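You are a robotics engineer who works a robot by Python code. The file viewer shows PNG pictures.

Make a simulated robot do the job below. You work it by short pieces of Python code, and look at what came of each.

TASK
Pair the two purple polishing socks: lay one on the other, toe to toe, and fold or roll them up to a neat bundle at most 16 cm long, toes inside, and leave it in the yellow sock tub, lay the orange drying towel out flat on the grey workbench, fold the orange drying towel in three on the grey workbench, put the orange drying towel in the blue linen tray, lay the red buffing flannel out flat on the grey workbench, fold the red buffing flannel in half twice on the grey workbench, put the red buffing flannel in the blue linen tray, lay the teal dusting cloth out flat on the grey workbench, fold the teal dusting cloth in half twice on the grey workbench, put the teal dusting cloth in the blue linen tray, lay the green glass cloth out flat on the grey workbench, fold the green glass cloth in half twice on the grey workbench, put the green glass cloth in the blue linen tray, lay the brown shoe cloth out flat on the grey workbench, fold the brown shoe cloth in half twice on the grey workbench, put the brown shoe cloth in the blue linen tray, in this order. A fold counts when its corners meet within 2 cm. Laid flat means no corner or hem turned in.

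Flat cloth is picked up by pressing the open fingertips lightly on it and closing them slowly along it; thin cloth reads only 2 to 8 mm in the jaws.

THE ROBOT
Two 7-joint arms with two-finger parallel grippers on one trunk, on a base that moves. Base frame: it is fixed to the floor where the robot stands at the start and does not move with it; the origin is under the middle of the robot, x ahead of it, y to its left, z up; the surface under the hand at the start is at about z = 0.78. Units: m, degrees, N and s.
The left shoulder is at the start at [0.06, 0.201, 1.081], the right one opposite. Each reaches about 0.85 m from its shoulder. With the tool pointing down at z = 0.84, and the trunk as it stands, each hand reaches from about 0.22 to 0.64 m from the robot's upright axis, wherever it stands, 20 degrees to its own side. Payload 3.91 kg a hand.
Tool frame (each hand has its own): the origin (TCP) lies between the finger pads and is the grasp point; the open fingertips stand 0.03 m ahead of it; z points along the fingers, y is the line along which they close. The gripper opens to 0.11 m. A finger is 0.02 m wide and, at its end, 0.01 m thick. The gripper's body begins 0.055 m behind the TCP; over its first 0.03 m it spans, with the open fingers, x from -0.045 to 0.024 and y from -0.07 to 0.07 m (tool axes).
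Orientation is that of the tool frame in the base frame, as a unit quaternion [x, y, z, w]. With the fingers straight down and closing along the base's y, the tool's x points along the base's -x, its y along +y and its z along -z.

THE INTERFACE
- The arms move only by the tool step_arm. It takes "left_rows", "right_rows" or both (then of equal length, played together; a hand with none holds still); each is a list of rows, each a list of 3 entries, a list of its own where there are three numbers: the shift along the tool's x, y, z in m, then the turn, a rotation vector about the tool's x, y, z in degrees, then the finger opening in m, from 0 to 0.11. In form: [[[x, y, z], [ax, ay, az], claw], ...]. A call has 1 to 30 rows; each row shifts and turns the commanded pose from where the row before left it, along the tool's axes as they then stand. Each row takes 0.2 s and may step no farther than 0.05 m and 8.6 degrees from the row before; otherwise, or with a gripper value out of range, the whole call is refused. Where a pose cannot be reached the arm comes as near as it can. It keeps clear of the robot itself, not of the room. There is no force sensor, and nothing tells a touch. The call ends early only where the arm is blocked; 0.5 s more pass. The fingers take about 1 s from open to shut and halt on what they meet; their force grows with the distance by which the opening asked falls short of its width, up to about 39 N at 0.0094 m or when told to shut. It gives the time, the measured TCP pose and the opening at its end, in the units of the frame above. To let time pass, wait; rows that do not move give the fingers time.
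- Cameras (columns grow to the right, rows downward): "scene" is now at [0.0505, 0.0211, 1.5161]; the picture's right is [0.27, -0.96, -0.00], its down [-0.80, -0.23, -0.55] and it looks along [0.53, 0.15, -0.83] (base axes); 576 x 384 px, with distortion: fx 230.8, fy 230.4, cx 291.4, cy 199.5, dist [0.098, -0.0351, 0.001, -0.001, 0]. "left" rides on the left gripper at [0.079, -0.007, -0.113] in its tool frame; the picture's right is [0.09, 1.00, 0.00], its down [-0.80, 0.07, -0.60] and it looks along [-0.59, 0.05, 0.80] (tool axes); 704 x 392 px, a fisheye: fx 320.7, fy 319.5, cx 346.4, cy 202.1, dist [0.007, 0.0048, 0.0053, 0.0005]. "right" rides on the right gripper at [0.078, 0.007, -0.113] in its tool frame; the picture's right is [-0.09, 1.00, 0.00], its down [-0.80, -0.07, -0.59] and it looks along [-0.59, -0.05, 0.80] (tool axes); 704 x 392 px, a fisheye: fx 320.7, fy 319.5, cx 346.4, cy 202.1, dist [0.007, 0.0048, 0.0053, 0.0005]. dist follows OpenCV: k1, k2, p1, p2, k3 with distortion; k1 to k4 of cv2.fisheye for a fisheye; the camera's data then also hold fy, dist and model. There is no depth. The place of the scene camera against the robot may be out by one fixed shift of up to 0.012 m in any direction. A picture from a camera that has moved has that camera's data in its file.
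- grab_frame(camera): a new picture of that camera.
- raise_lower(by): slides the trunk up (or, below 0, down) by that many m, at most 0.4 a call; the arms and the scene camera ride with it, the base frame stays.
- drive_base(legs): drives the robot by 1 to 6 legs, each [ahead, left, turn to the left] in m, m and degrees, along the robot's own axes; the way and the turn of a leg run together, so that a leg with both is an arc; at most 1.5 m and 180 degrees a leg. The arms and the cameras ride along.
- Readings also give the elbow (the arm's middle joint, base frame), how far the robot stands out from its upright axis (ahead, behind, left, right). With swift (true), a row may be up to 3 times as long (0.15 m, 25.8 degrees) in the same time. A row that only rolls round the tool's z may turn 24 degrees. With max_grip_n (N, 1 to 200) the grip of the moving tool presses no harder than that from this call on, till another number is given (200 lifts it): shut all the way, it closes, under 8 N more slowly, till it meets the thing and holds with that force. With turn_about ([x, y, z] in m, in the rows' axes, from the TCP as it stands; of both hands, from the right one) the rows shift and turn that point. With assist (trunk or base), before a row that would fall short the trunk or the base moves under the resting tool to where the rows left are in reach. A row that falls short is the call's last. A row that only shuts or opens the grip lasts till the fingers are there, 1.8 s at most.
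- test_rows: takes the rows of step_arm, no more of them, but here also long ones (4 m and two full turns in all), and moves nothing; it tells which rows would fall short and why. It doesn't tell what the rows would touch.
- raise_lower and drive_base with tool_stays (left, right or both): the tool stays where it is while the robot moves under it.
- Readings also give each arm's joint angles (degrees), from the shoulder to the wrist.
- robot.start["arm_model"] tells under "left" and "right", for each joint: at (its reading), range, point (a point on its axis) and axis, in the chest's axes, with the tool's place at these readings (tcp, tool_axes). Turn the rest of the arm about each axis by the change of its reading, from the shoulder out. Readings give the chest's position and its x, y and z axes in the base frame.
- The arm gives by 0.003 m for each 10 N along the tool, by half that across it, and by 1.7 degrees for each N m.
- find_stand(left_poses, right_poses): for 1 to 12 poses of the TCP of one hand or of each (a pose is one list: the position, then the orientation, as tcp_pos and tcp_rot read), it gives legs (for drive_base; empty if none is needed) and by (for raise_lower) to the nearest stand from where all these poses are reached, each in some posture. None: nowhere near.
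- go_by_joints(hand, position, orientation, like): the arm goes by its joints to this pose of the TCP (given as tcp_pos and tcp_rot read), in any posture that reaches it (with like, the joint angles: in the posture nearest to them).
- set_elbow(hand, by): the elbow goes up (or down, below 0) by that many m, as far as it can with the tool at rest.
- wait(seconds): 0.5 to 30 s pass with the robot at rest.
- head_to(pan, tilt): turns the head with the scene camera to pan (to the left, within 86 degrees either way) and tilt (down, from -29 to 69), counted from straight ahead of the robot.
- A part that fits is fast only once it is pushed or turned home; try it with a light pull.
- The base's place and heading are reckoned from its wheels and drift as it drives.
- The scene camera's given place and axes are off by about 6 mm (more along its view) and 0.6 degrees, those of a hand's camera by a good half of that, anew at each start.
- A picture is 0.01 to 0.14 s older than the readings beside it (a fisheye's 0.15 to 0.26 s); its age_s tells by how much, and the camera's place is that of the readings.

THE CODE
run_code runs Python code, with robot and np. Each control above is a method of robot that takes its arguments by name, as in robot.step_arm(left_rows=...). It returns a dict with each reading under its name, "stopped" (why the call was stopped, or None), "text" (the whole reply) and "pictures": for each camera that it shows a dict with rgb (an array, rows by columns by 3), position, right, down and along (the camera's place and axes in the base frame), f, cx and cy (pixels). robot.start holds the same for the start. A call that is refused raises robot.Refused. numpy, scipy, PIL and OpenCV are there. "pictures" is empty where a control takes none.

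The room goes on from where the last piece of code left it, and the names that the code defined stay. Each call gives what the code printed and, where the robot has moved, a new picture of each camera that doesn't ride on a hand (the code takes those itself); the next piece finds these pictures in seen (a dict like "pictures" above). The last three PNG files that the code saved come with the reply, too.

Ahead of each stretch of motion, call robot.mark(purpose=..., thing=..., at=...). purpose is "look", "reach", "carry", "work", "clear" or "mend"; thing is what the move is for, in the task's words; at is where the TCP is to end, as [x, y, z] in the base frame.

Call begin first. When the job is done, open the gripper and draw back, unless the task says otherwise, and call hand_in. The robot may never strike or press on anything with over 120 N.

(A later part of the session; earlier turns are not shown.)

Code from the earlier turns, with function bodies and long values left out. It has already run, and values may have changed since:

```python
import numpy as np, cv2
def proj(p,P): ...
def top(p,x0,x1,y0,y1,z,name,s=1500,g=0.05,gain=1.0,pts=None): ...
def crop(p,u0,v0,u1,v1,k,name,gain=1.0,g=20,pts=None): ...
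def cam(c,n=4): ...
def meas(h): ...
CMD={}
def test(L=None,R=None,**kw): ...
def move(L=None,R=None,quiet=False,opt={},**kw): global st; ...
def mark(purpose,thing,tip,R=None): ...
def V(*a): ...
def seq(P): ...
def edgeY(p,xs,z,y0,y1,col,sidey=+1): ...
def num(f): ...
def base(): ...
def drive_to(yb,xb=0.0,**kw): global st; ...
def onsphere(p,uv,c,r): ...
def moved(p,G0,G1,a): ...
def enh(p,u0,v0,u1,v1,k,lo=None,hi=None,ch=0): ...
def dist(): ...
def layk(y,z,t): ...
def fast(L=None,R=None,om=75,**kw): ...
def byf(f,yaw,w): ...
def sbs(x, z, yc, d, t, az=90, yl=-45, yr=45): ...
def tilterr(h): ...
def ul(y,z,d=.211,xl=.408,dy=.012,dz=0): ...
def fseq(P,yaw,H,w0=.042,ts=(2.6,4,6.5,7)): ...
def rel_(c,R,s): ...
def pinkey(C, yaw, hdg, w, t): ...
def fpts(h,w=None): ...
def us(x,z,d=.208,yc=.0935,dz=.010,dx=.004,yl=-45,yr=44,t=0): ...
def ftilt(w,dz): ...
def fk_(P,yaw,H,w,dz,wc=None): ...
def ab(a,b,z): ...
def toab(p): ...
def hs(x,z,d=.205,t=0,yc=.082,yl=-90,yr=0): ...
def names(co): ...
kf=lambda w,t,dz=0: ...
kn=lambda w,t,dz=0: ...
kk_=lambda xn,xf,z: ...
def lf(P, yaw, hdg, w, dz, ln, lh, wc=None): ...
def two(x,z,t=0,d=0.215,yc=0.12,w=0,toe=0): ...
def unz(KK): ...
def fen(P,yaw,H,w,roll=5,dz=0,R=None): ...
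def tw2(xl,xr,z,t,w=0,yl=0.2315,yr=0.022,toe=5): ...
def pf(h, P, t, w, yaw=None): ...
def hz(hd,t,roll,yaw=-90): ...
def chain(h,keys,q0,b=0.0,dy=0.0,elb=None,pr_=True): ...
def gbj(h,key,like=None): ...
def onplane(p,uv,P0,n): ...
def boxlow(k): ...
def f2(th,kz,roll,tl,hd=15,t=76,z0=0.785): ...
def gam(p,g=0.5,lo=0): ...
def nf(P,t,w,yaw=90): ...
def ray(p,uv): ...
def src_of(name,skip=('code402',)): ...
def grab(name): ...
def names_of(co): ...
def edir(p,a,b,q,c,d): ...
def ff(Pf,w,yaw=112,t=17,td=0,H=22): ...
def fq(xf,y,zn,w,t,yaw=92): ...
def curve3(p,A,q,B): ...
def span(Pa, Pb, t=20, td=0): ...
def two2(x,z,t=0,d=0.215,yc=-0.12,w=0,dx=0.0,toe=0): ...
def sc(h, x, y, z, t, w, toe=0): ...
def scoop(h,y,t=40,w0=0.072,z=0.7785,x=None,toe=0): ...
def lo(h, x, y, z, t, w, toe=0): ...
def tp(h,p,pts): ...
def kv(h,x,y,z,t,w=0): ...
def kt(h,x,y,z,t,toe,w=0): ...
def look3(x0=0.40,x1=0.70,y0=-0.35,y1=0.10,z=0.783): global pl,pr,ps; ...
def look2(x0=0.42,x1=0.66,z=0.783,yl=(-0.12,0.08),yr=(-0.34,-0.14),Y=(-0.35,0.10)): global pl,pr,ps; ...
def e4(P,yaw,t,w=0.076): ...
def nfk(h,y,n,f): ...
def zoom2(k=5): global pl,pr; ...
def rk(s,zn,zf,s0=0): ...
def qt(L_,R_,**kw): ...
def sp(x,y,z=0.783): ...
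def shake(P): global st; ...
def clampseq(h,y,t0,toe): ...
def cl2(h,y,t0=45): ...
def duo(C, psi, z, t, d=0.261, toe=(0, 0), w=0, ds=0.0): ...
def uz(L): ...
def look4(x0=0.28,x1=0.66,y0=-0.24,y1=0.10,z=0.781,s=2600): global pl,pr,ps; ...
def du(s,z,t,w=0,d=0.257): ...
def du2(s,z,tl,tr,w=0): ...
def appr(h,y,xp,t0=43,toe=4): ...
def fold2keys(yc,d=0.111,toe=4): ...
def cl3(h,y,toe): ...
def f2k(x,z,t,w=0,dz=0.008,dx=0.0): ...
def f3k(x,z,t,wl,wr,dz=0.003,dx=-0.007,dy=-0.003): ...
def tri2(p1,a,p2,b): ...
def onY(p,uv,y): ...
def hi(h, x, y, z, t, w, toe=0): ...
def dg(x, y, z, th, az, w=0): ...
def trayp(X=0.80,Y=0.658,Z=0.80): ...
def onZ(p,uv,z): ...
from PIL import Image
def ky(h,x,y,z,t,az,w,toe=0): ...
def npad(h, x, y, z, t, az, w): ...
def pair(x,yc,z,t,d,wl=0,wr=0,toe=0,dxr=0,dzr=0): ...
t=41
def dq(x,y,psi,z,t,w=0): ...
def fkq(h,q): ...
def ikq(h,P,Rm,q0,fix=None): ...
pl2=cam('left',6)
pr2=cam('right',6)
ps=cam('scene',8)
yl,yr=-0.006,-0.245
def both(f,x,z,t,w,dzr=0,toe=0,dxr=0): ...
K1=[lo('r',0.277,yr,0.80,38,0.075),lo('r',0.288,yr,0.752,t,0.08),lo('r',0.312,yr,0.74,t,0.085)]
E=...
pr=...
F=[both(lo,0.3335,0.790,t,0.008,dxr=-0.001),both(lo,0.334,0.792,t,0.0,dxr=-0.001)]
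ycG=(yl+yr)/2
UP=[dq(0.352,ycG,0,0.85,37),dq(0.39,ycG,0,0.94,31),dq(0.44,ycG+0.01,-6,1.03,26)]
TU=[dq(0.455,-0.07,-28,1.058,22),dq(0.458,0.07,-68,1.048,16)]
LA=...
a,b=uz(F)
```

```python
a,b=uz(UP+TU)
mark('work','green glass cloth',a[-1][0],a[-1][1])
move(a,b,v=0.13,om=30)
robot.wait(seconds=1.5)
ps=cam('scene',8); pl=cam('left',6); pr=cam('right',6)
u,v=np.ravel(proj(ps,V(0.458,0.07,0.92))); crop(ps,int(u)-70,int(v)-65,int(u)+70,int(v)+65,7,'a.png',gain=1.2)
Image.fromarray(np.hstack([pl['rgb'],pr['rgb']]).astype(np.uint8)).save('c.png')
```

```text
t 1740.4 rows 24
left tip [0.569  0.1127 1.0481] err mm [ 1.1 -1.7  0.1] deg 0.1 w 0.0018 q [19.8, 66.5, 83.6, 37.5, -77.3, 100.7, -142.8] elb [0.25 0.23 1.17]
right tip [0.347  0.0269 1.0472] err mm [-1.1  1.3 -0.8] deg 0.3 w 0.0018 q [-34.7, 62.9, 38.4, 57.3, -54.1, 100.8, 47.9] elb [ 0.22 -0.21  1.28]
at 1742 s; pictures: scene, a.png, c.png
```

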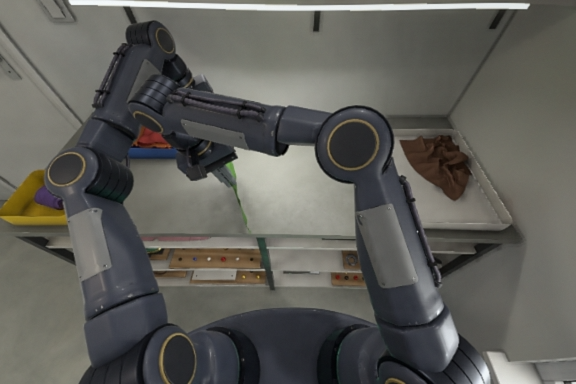

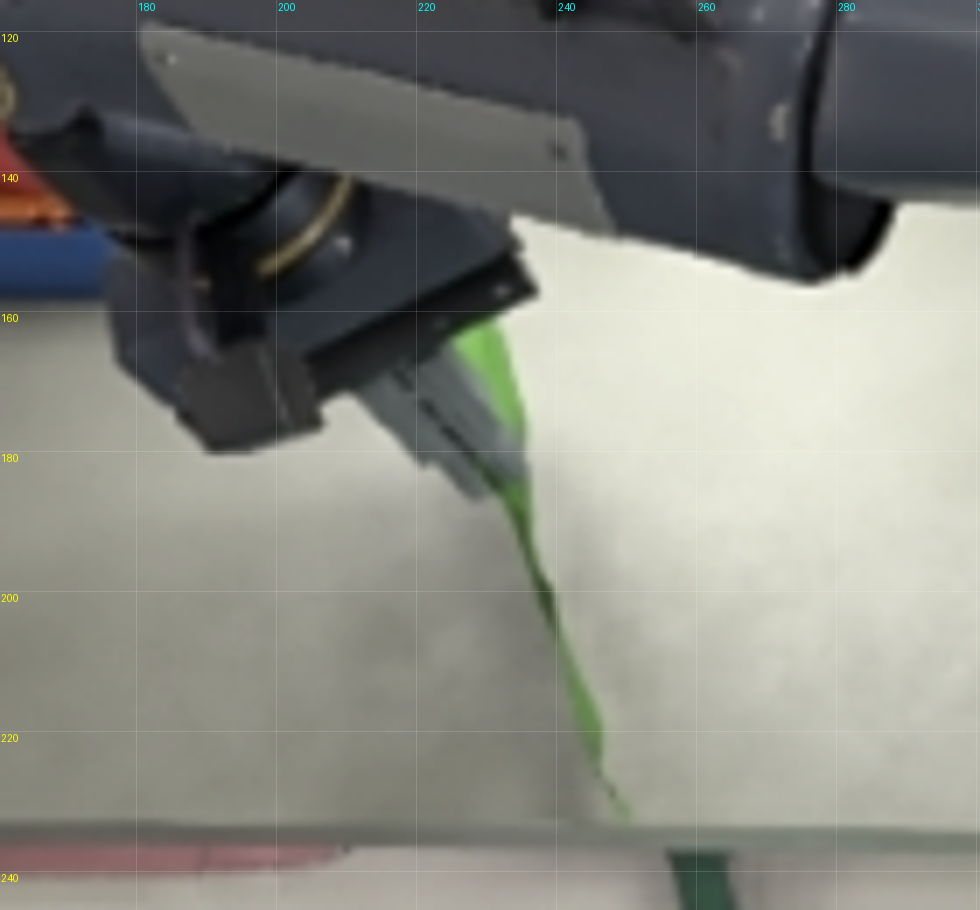

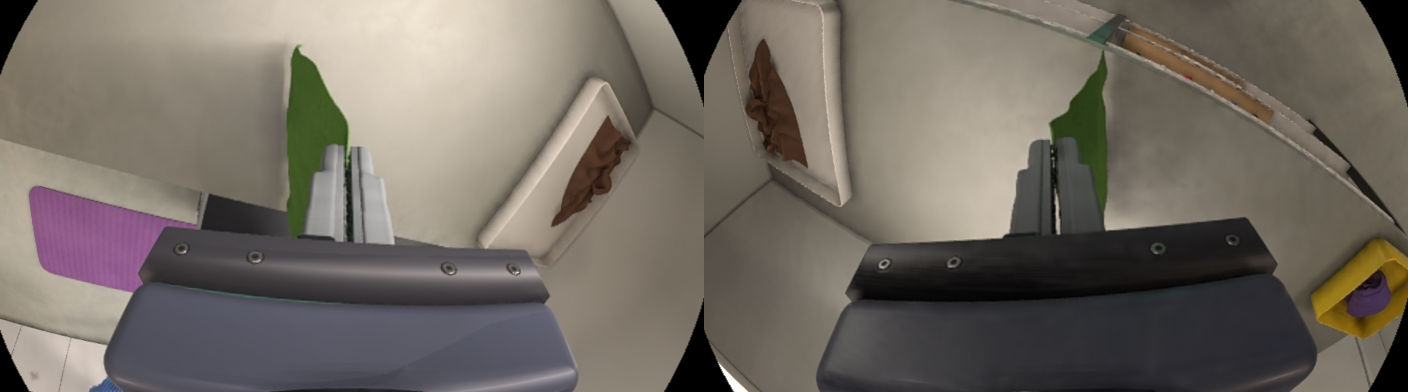

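```python
print(tri2(pr,(401,49),ps,(250.5,233)))
a,b=uz(LA)
if test(a,b):
    move(a,b,v=0.08,om=20)
    robot.wait(seconds=0.5)
    look4(0.28,0.64,-0.20,0.12,z=0.781,s=2400)
```

```text
(array([0.3439, 0.0158, 0.7813]), 0.0015)
test 10 every row is in reach
t 1747.1 rows 21
left tip [ 0.5741 -0.1463  0.8956] err mm [ 0.6 -1.3  0.6] deg 0.4 w 0.0018 q [-3.0, 88.6, 77.0, 29.0, -81.2, 87.6, -149.8] elb [0.3  0.07 1.09]
right tip [ 0.3384 -0.1451  0.8947] err mm [ 1.9 -0.1 -0.3] deg 0.2 w 0.0018 q [-10.5, 55.5, 32.4, 95.4, -56.9, 75.7, 73.2] elb [ 0.25 -0.34  1.28]
at 1748 s; pictures: scene, a.png, b.png, c.png
```

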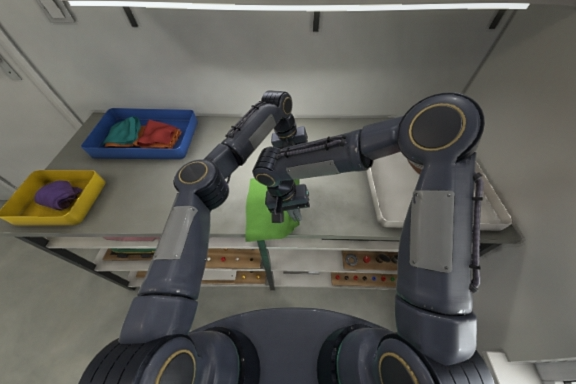

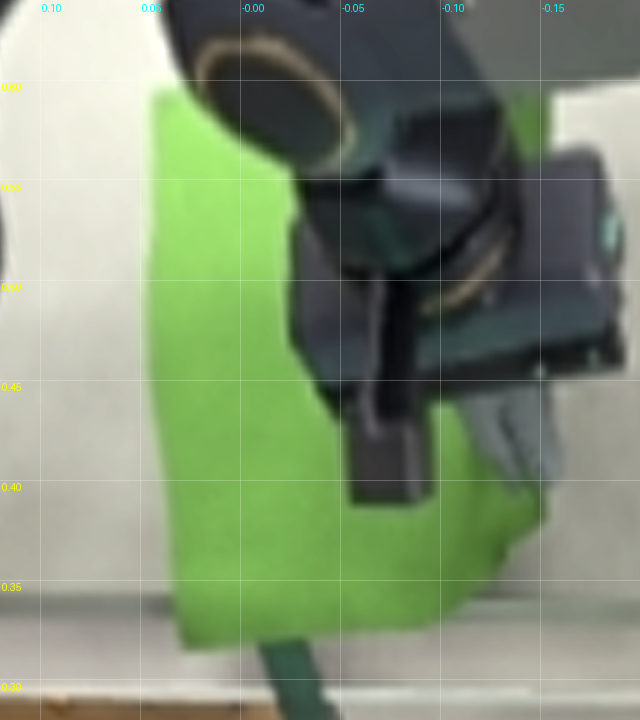

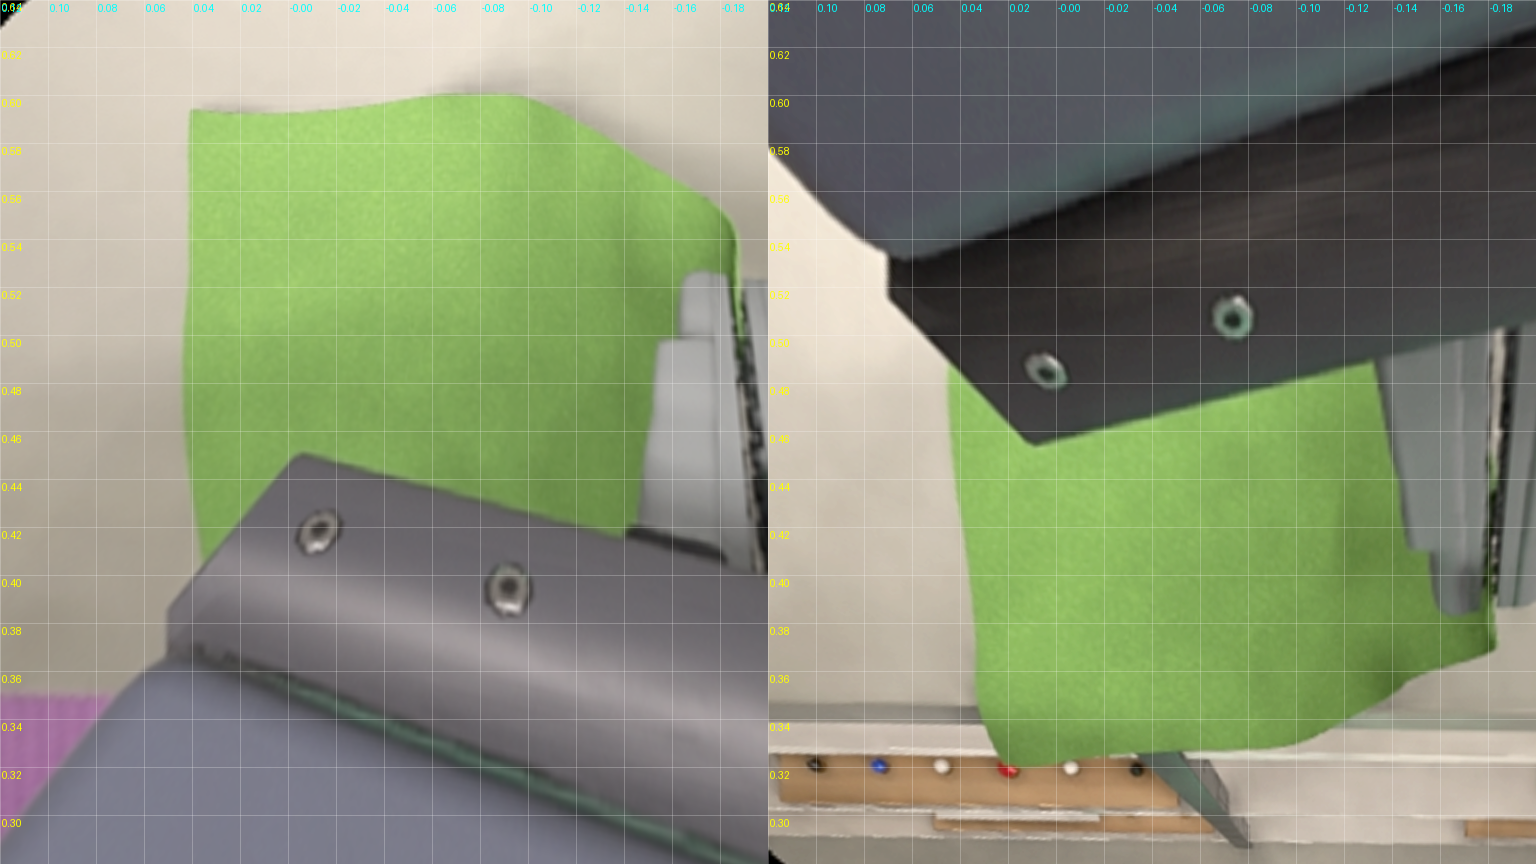

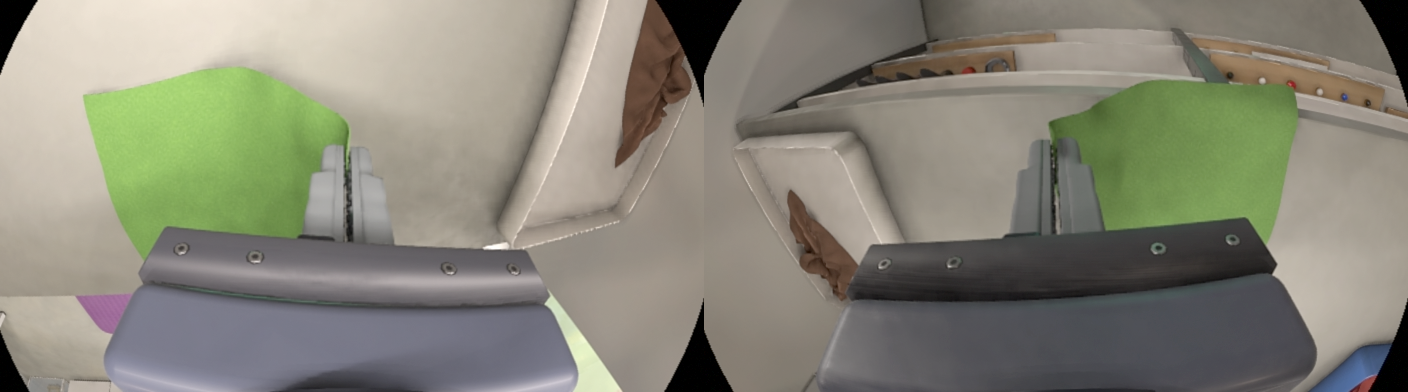

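```python
for h,p in (('left',pl),('right',pr)):
    tip,R,_=CMD[h]; M=R.as_matrix(); m=meas(h); 
    if isinstance(m,tuple): tip=m[0]; M=m[1].as_matrix()
    print(h,[(s,[int(np.ravel(proj(p,tip+M@V(0.010+d,0,-s)))[1]) for d in (0,0.004,0.008)]) for s in (0,0.01,0.02,0.025,0.03,0.035)])
crop(pl,300,90,400,250,7,'a.png',gain=1.3); crop(pr,300,90,400,250,7,'b.png',gain=1.5)
```

```text
left [(0, [147, 139, 132]), (0.01, [156, 148, 141]), (0.02, [166, 159, 151]), (0.025, [172, 164, 156]), (0.03, [178, 170, 162]), (0.035, [185, 176, 168])]
right [(0, [135, 128, 120]), (0.01, [144, 136, 128]), (0.02, [154, 146, 137]), (0.025, [159, 151, 143]), (0.03, [165, 157, 148]), (0.035, [171, 163, 154])]
at 1748 s; pictures: a.png, b.png
```

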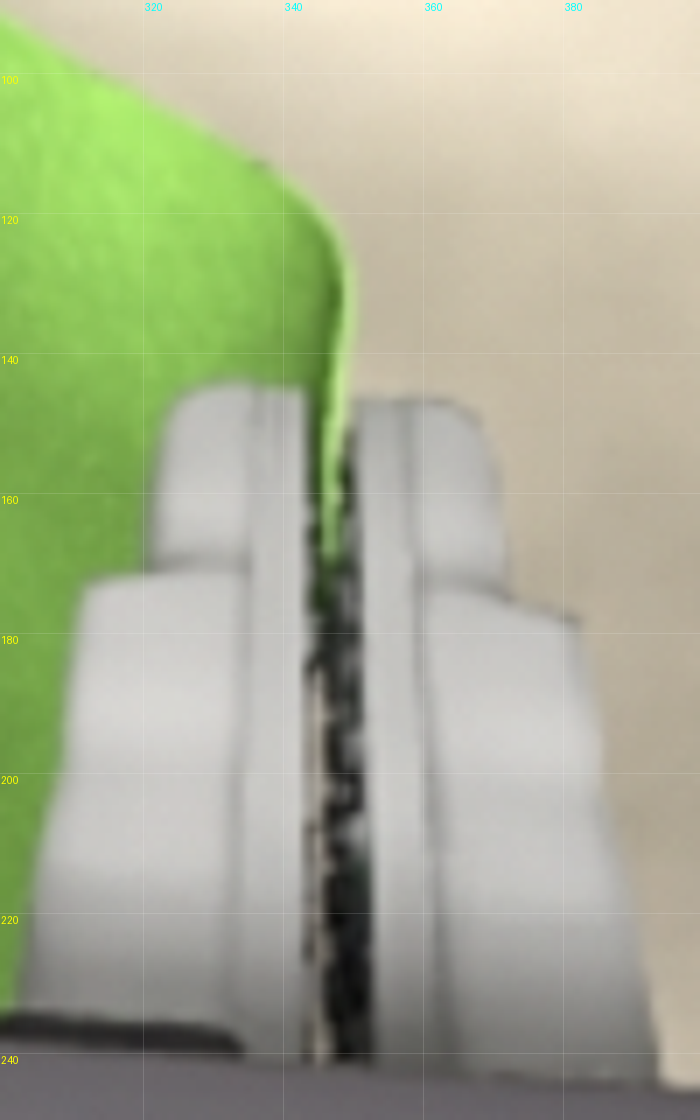

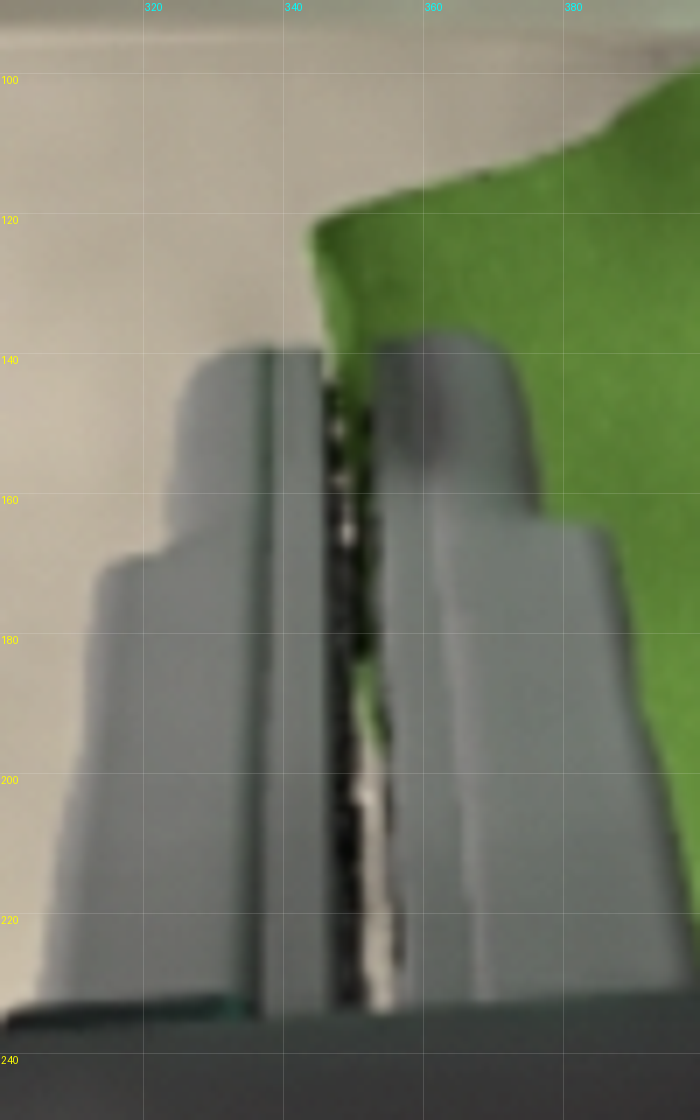

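```python
def fb(y,z,tl,tr,w=0,dy=0.0,psi=-90,xl=0.5755,xr=0.3345):
    return [ky('l',xl,y+dy,z,tl,psi,w),ky('r',xr,y-dy,z,tr,psi,w)]
BK=[fb(-0.108,0.894,18,16,0,0.002),fb(-0.063,0.858,20,16,0,0.004,-89),fb(-0.021,0.816,22,16,0,0.005,-88),fb(0.005,0.794,22,16,0,0.006,-87)]
PO=[fb(0.008,0.7935,22,16,0.009,0.006,-87),fb(0.028,0.792,22,16,0.011,0.006,-87),fb(0.048,0.793,22,16,0.014,0.006,-87),fb(0.058,0.835,22,16,0.03,0.006,-87)]
if test(*uz(BK+PO)):
    a,b=uz(BK); mark('work','green glass cloth',a[-1][0],a[-1][1])
    move(a,b,v=0.07)
    robot.wait(seconds=0.5)
    look4(0.28,0.64,-0.14,0.10,z=0.782,s=2600)
```

```text
test 11 every row is in reach
t 1751.3 rows 16
left tip [0.575  0.01   0.7941] err mm [-0.5 -1.   0.1] deg 0.3 w 0.0018 q [22.6, 92.0, 79.2, 42.2, -81.7, 79.9, -159.6] elb [0.28 0.2  1.02]
right tip [ 0.3356 -0.0007  0.7952] err mm [1.1 0.3 1.2] deg 0.3 w 0.0018 q [-26.3, 80.6, 28.6, 71.3, -59.6, 74.7, 76.4] elb [ 0.27 -0.2   1.18]
at 1752 s; pictures: scene, a.png, b.png, c.png
```

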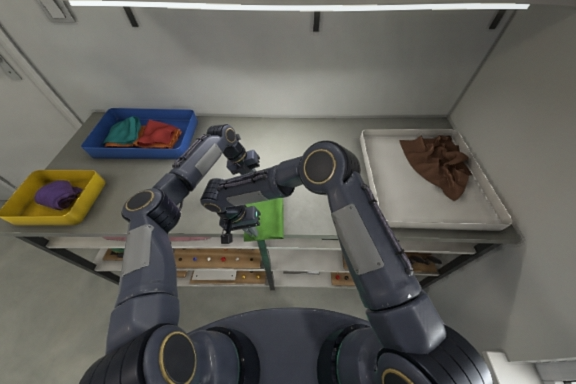

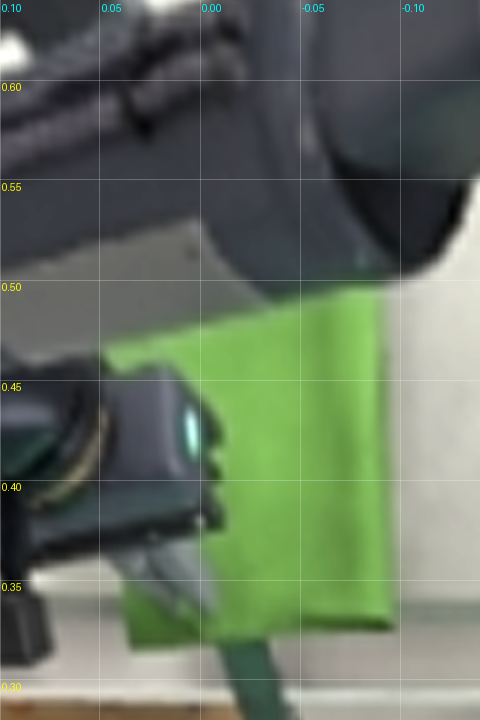

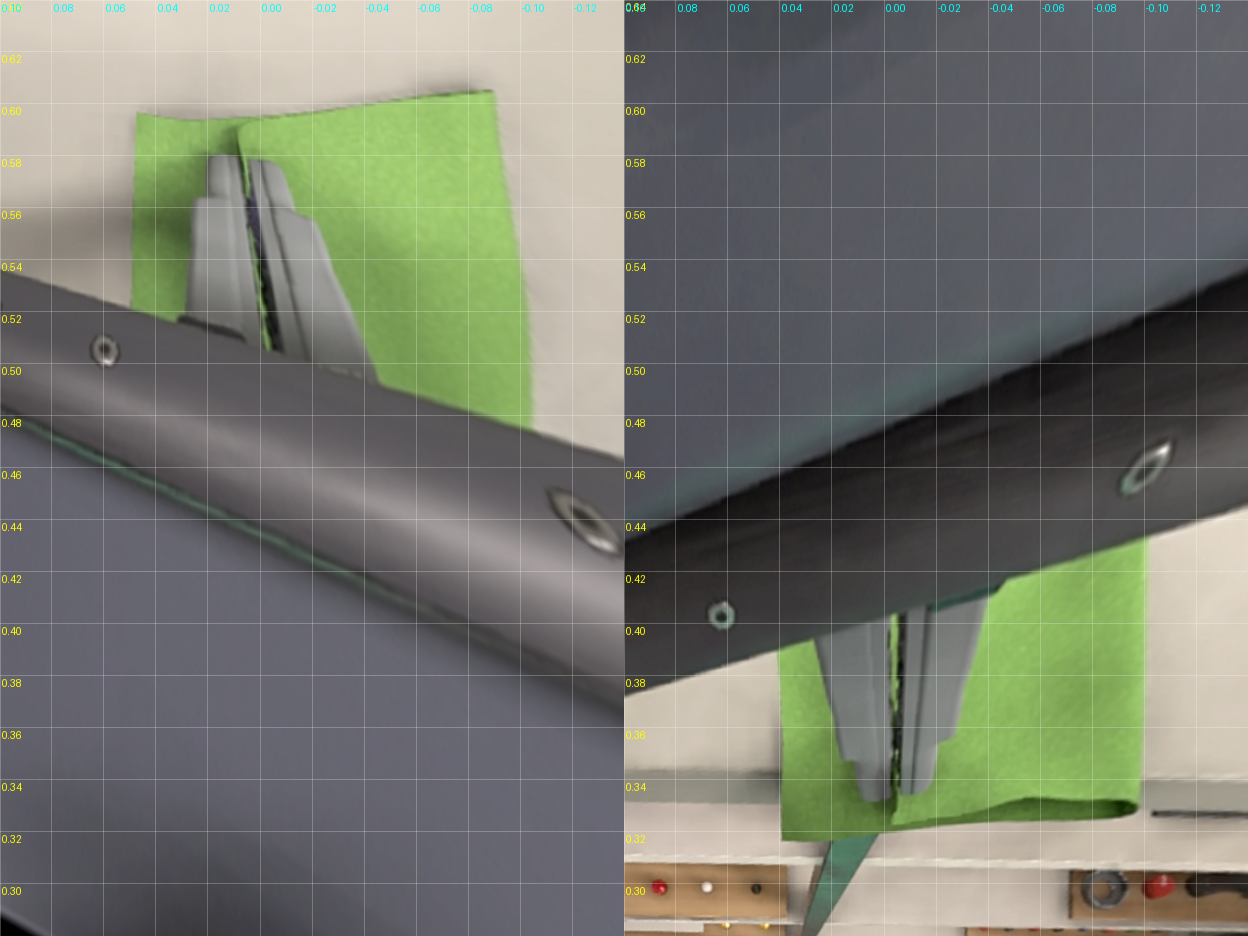

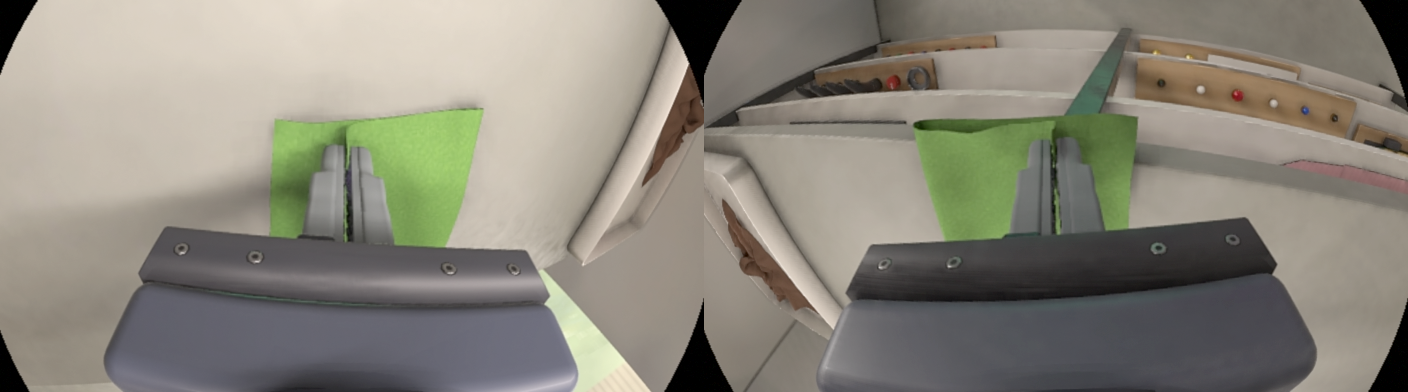

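```python
PO=[fb(0.0085,0.7935,22,16,0.009,0.005,-87),fb(0.028,0.792,22,16,0.011,0.005,-87),fb(0.05,0.793,22,16,0.014,0.005,-87)]
LF=[fb(0.058,0.82,22,16,0.025,0.005,-87),fb(0.045,0.865,20,16,0.04,0.005,-86)]
if test(*uz(PO+LF)):
    a,b=uz(PO); move(a,b,v=0.04,quiet=True)
    a,b=uz(LF); mark('clear','green glass cloth',a[-1][0],a[-1][1]); move(a,b,v=0.10)
    robot.wait(seconds=0.6)
    look4(0.28,0.64,-0.14,0.10,z=0.782,s=2600)
```

```text
test 7 every row is in reach
t 1756.4 rows 5
left tip [0.5754 0.0488 0.8656] err mm [-0.1 -1.2  0.6] deg 0.2 w 0.0405 q [23.2, 84.1, 80.3, 43.2, -79.5, 86.9, -158.0] elb [0.27 0.22 1.06]
right tip [0.3341 0.0396 0.8635] err mm [-0.4 -0.4 -1.5] deg 0.1 w 0.0398 q [-31.9, 77.9, 31.9, 63.2, -55.1, 83.9, 72.2] elb [ 0.25 -0.18  1.2 ]
at 1757 s; pictures: scene, a.png, b.png, c.png
```

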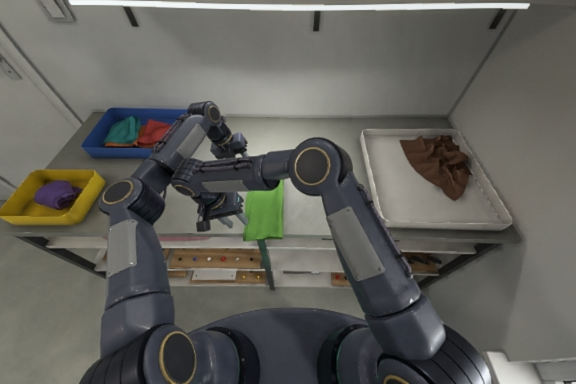

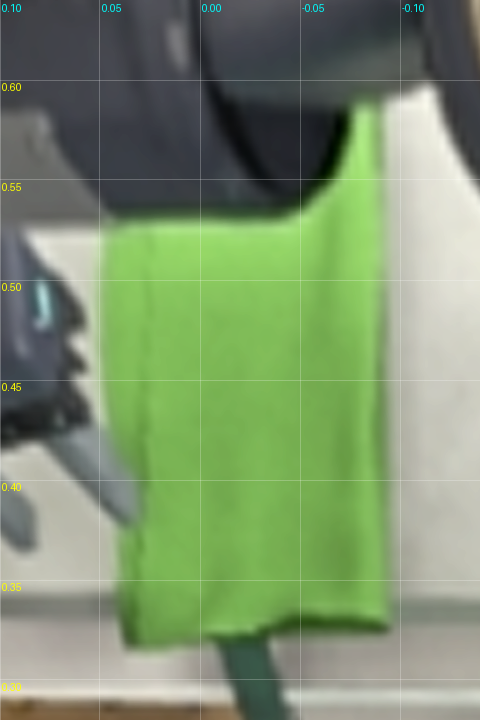

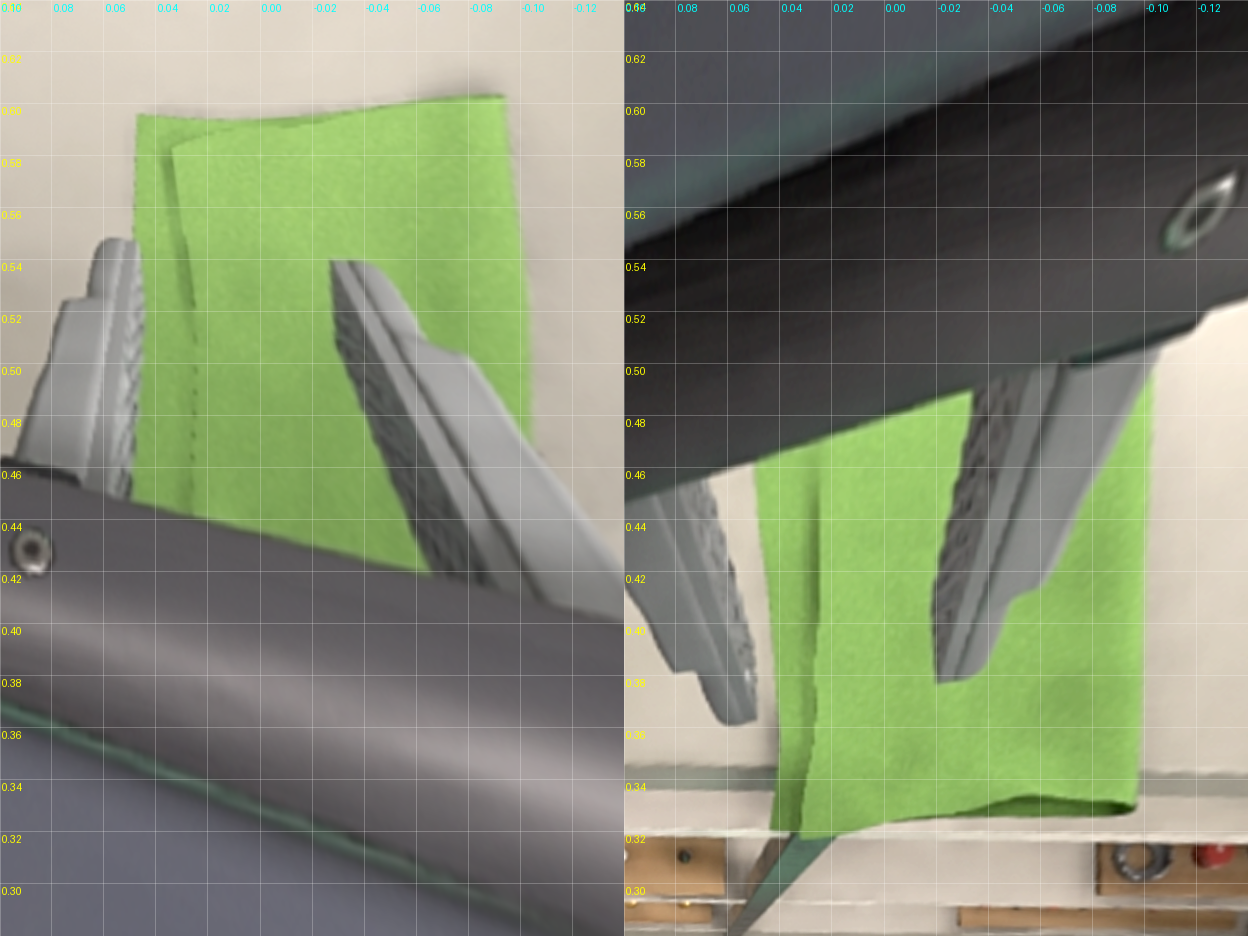

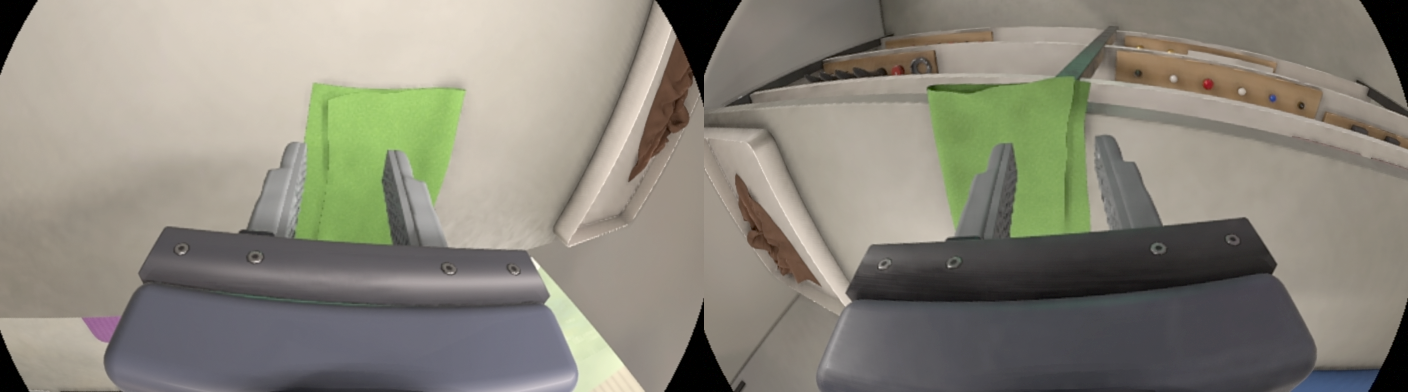

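```python
pl=cam('left',12); pr=cam('right',12); ps=cam('scene',10)
crop(pl,300,70,400,150,11,'a.png',gain=1.0)
crop(pr,215,60,400,150,7,'b.png',gain=1.2)
print(pl['position'],pr['position'])
```

```text
[0.6545 0.1121 1.0006] [0.2557 0.0784 1.0027]
at 1757 s; pictures: a.png, b.png
```

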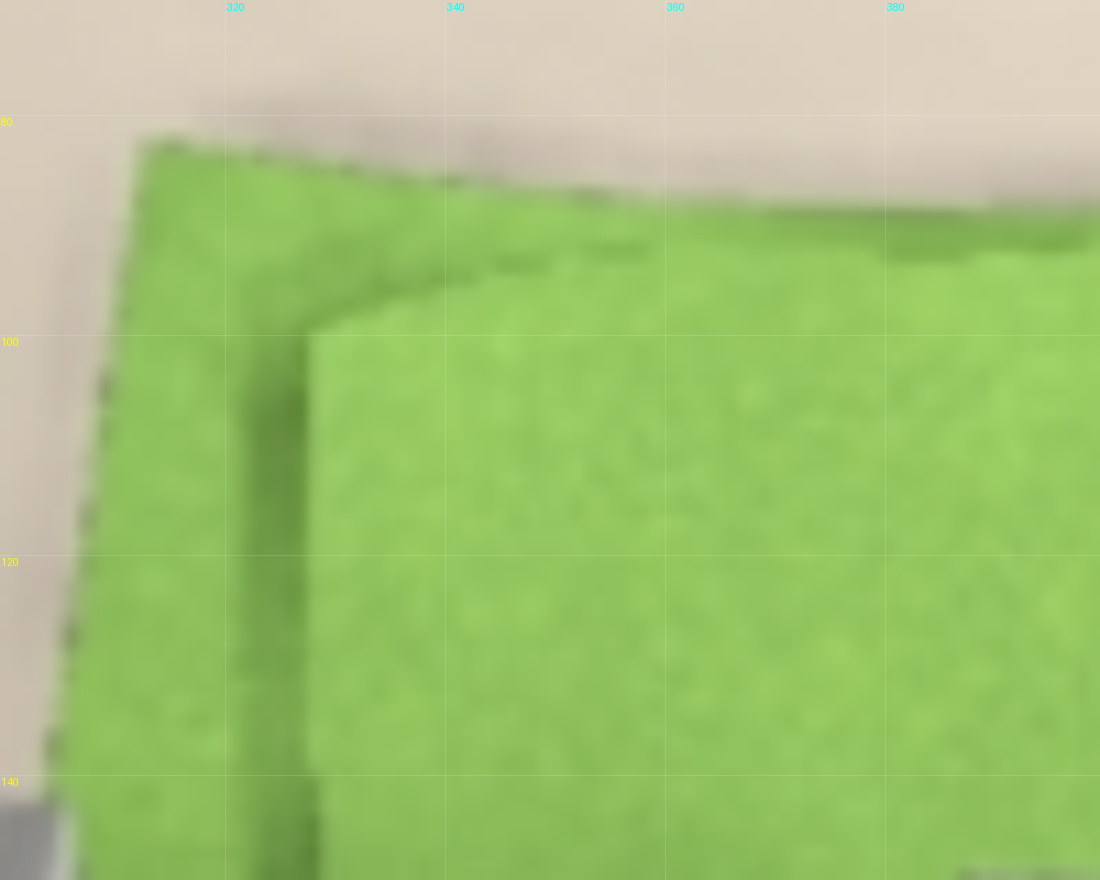

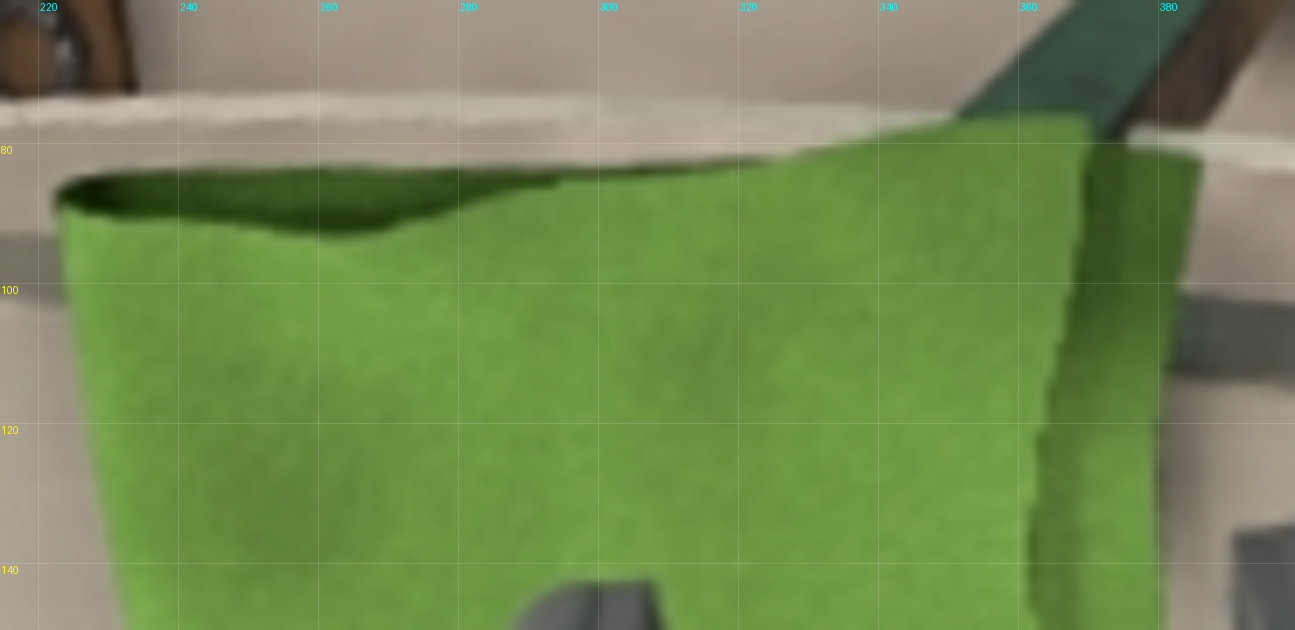

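```python
def pr2k(z,dy,dx=0,t=3,w=0.0): return [ky('l',0.577+dx,0.022+dy,z,t,-88,w),ky('r',0.366,0.014+dy,z-0.0005,t,-88,w)]
A=[pr2k(0.825,0.0,t=8,w=0.01),pr2k(0.797,0.0)]
B=[pr2k(0.789,0.006,0.004),pr2k(0.7835,0.013,0.008)]
C=[pr2k(0.7795,0.0135,0.008)]
D=[pr2k(0.80,0.014,0.008),pr2k(0.865,0.02,0.0,t=12,w=0.04)]
if test(*uz(A+B+C+D)):
    a,b=uz(C); mark('mend','green glass cloth',a[-1][0],a[-1][1])
    move(*uz(A),v=0.08,quiet=True); move(*uz(B+C),v=0.02); robot.wait(seconds=0.6)
    move(*uz(D),v=0.10,quiet=True); robot.wait(seconds=0.6)
    look4(0.28,0.64,-0.14,0.10,z=0.782,s=2600)
    crop(pl,280,50,420,150,8,'a.png')
```

```text
test 10 every row is in reach
t 1761.2 rows 8
left tip [0.5857 0.0346 0.7812] err mm [ 0.7 -0.9  1.7] deg 0.2 w 0.0001 q [13.3, 90.9, 69.3, 33.8, -89.2, 83.8, -157.7] elb [0.29 0.16 1.04]
right tip [0.3659 0.0271 0.781 ] err mm [-0.1 -0.4  2. ] deg 0.1 w 0.0001 q [-20.6, 81.3, 31.6, 69.1, -59.7, 64.5, 71.9] elb [ 0.28 -0.22  1.17]
at 1764 s; pictures: scene, b.png, c.png, a.png
```

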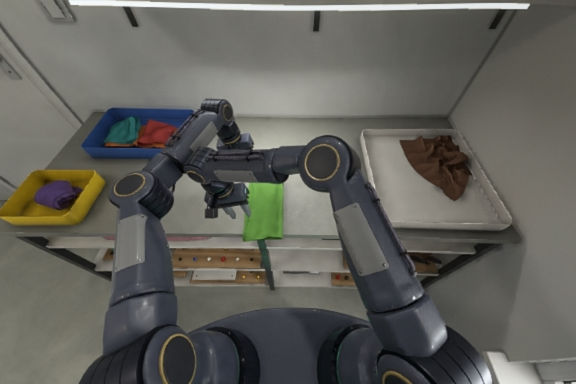

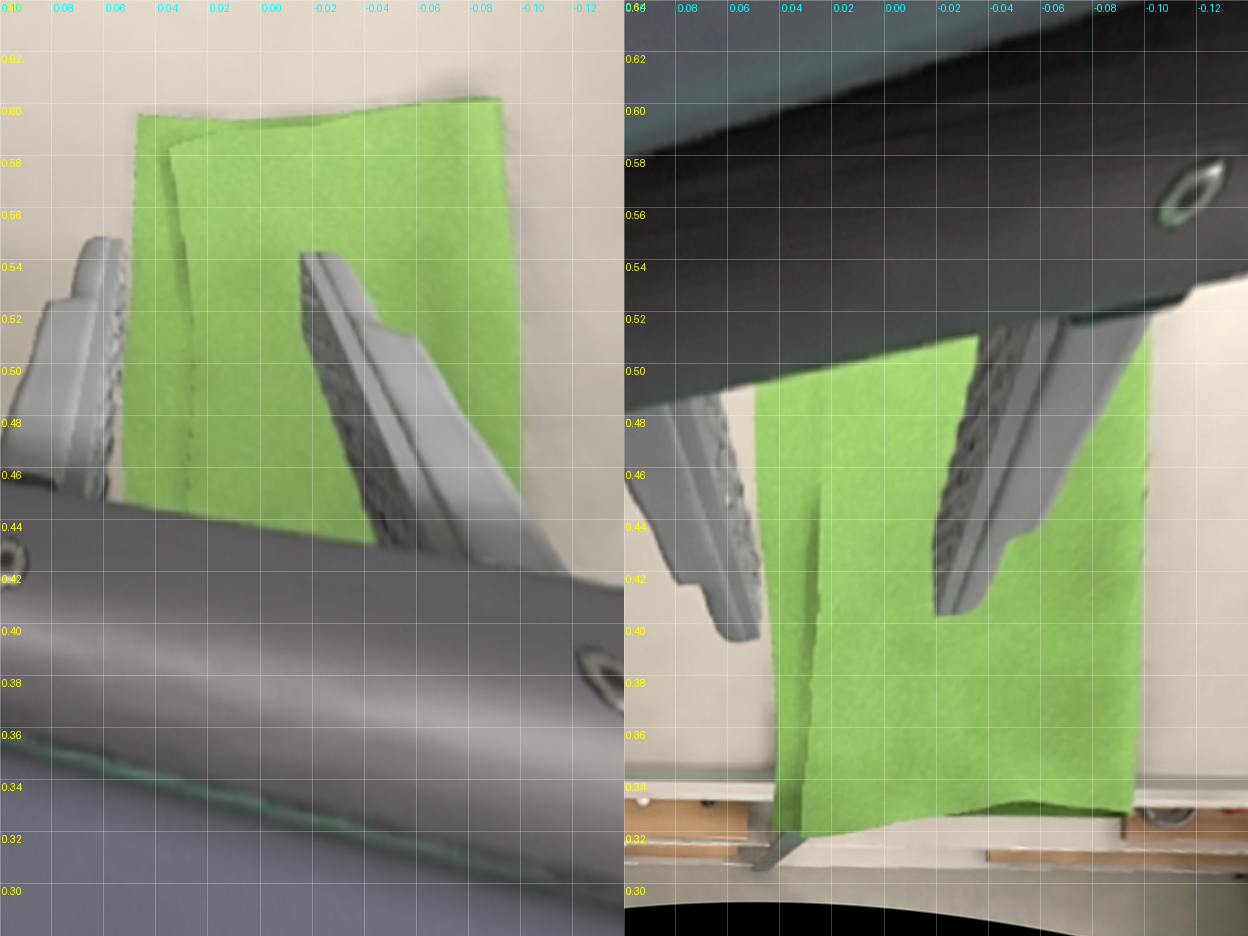

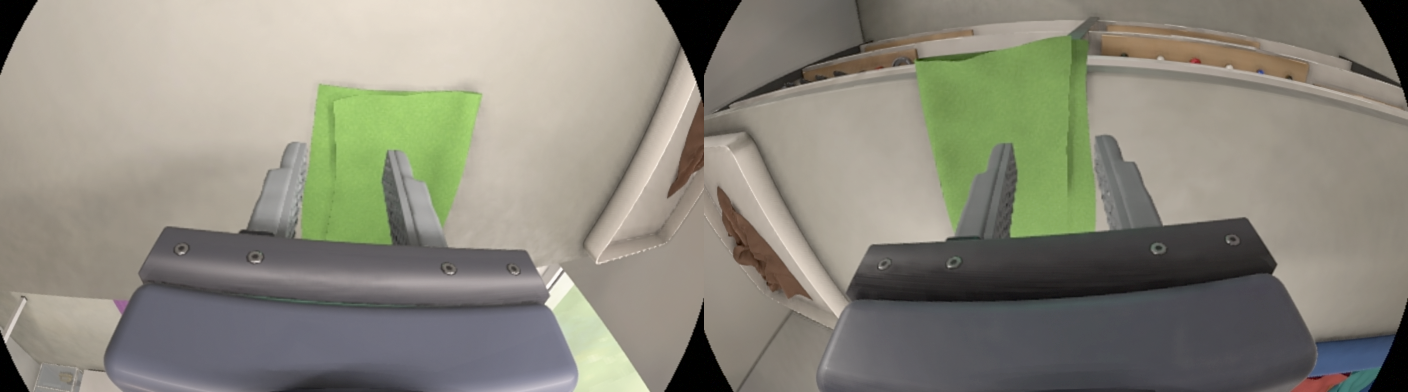

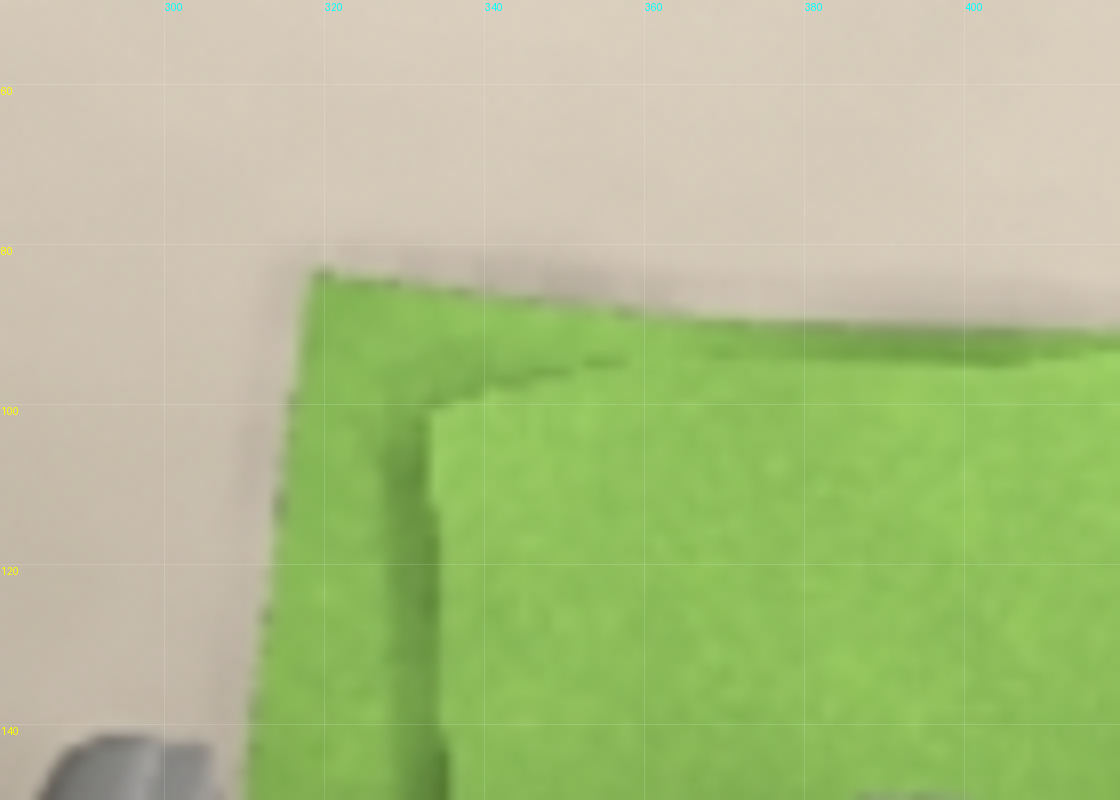

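```python
yl,yr=0.021,-0.077; t=41
T1=[[ky('l',0.52,0.075,0.89,16,-60,0.05),ky('r',0.345,-0.02,0.885,16,-62,0.05)],
    [ky('l',0.43,0.07,0.89,22,-28,0.06),ky('r',0.345,-0.065,0.885,22,-30,0.06)],
    [ky('l',0.36,0.04,0.86,28,-6,0.075,4),ky('r',0.345,-0.08,0.86,28,-6,0.075,4)]]
A=[both(hi,0.375,0.825,35,0.085,toe=6),both(hi,0.384,0.797,t,0.085,toe=6)]
B=[both(hi,0.384,0.7820,t,0.085,-0.001,toe=6)]
C=[both(hi,0.364,0.7820,t,0.085,-0.001,toe=6)]
D=[both(lo,0.300,0.730,t,0.10,toe=6),both(lo,0.315,0.728,t,0.104,toe=6)]
print(qt(*uz(T1+A+B+C+D)))
```

```text
(True, 'test 21 every row is in reach\n')
at 1764 s; pictures: scene
```

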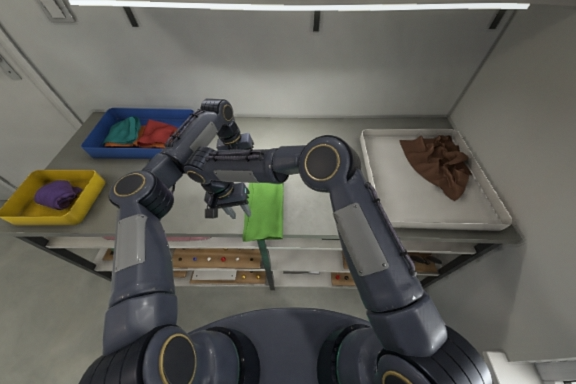

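```python
a,b=uz(B); mark('reach','green glass cloth',a[-1][0],a[-1][1])
move(*uz(T1+A),v=0.15,om=35); move(*uz(B),v=0.03)
a,b=uz(C); mark('work','green glass cloth',a[-1][0],a[-1][1])
move(*uz(C),v=0.035,quiet=True); move(*uz(D),v=0.05)
robot.wait(seconds=0.5)
ps=cam('scene',8); pl=cam('left',6); pr=cam('right',6)
top(ps,0.28,0.62,-0.14,0.10,0.782,'c.png',s=2600,g=0.02)
crop(pl,220,40,560,250,3,'a.png',gain=1.1); crop(pr,150,40,490,250,3,'b.png',gain=1.1)
```

```text
t 1768.7 rows 17
left tip [0.3522 0.0201 0.7686] err mm [ 0.2 -0.9 -0.5] deg 0.2 w 0.0851 q [58.5, 92.0, 55.0, 131.1, -160.3, 73.3, -5.9] elb [0.14 0.35 0.97]
right tip [ 0.3511 -0.0781  0.7691] err mm [-0.8 -1.1  0. ] deg 0.4 w 0.085 q [-13.0, 75.1, 21.7, 116.8, -136.8, 64.1, 54.5] elb [ 0.29 -0.28  1.18]
t 1769.8 rows 4
left tip [0.3523 0.0222 0.7543] err mm [0.4 1.2 0.2] deg 0.2 w 0.0853 q [59.8, 93.6, 53.3, 129.7, -162.9, 71.8, -6.5] elb [0.13 0.35 0.96]
right tip [ 0.3524 -0.0763  0.7541] err mm [0.5 0.7 1. ] deg 0.3 w 0.0853 q [-12.7, 77.7, 20.6, 115.5, -139.2, 64.7, 55.7] elb [ 0.29 -0.27  1.17]
t 1773.6 rows 4
left tip [0.358  0.0205 0.7609] err mm [ 3.7 -0.5 -1.2] deg 0.3 w 0.1038 q [51.8, 83.9, 48.5, 129.7, -160.0, 68.3, 5.2] elb [0.17 0.35 1.02]
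right tip [ 0.3535 -0.077   0.7619] err mm [-0.8 -0.  -0.2] deg 0.3 w 0.1044 q [-12.7, 76.0, 21.2, 115.8, -137.7, 63.6, 54.6] elb [ 0.29 -0.28  1.18]
at 1774 s; pictures: scene, c.png, a.png, b.png
```

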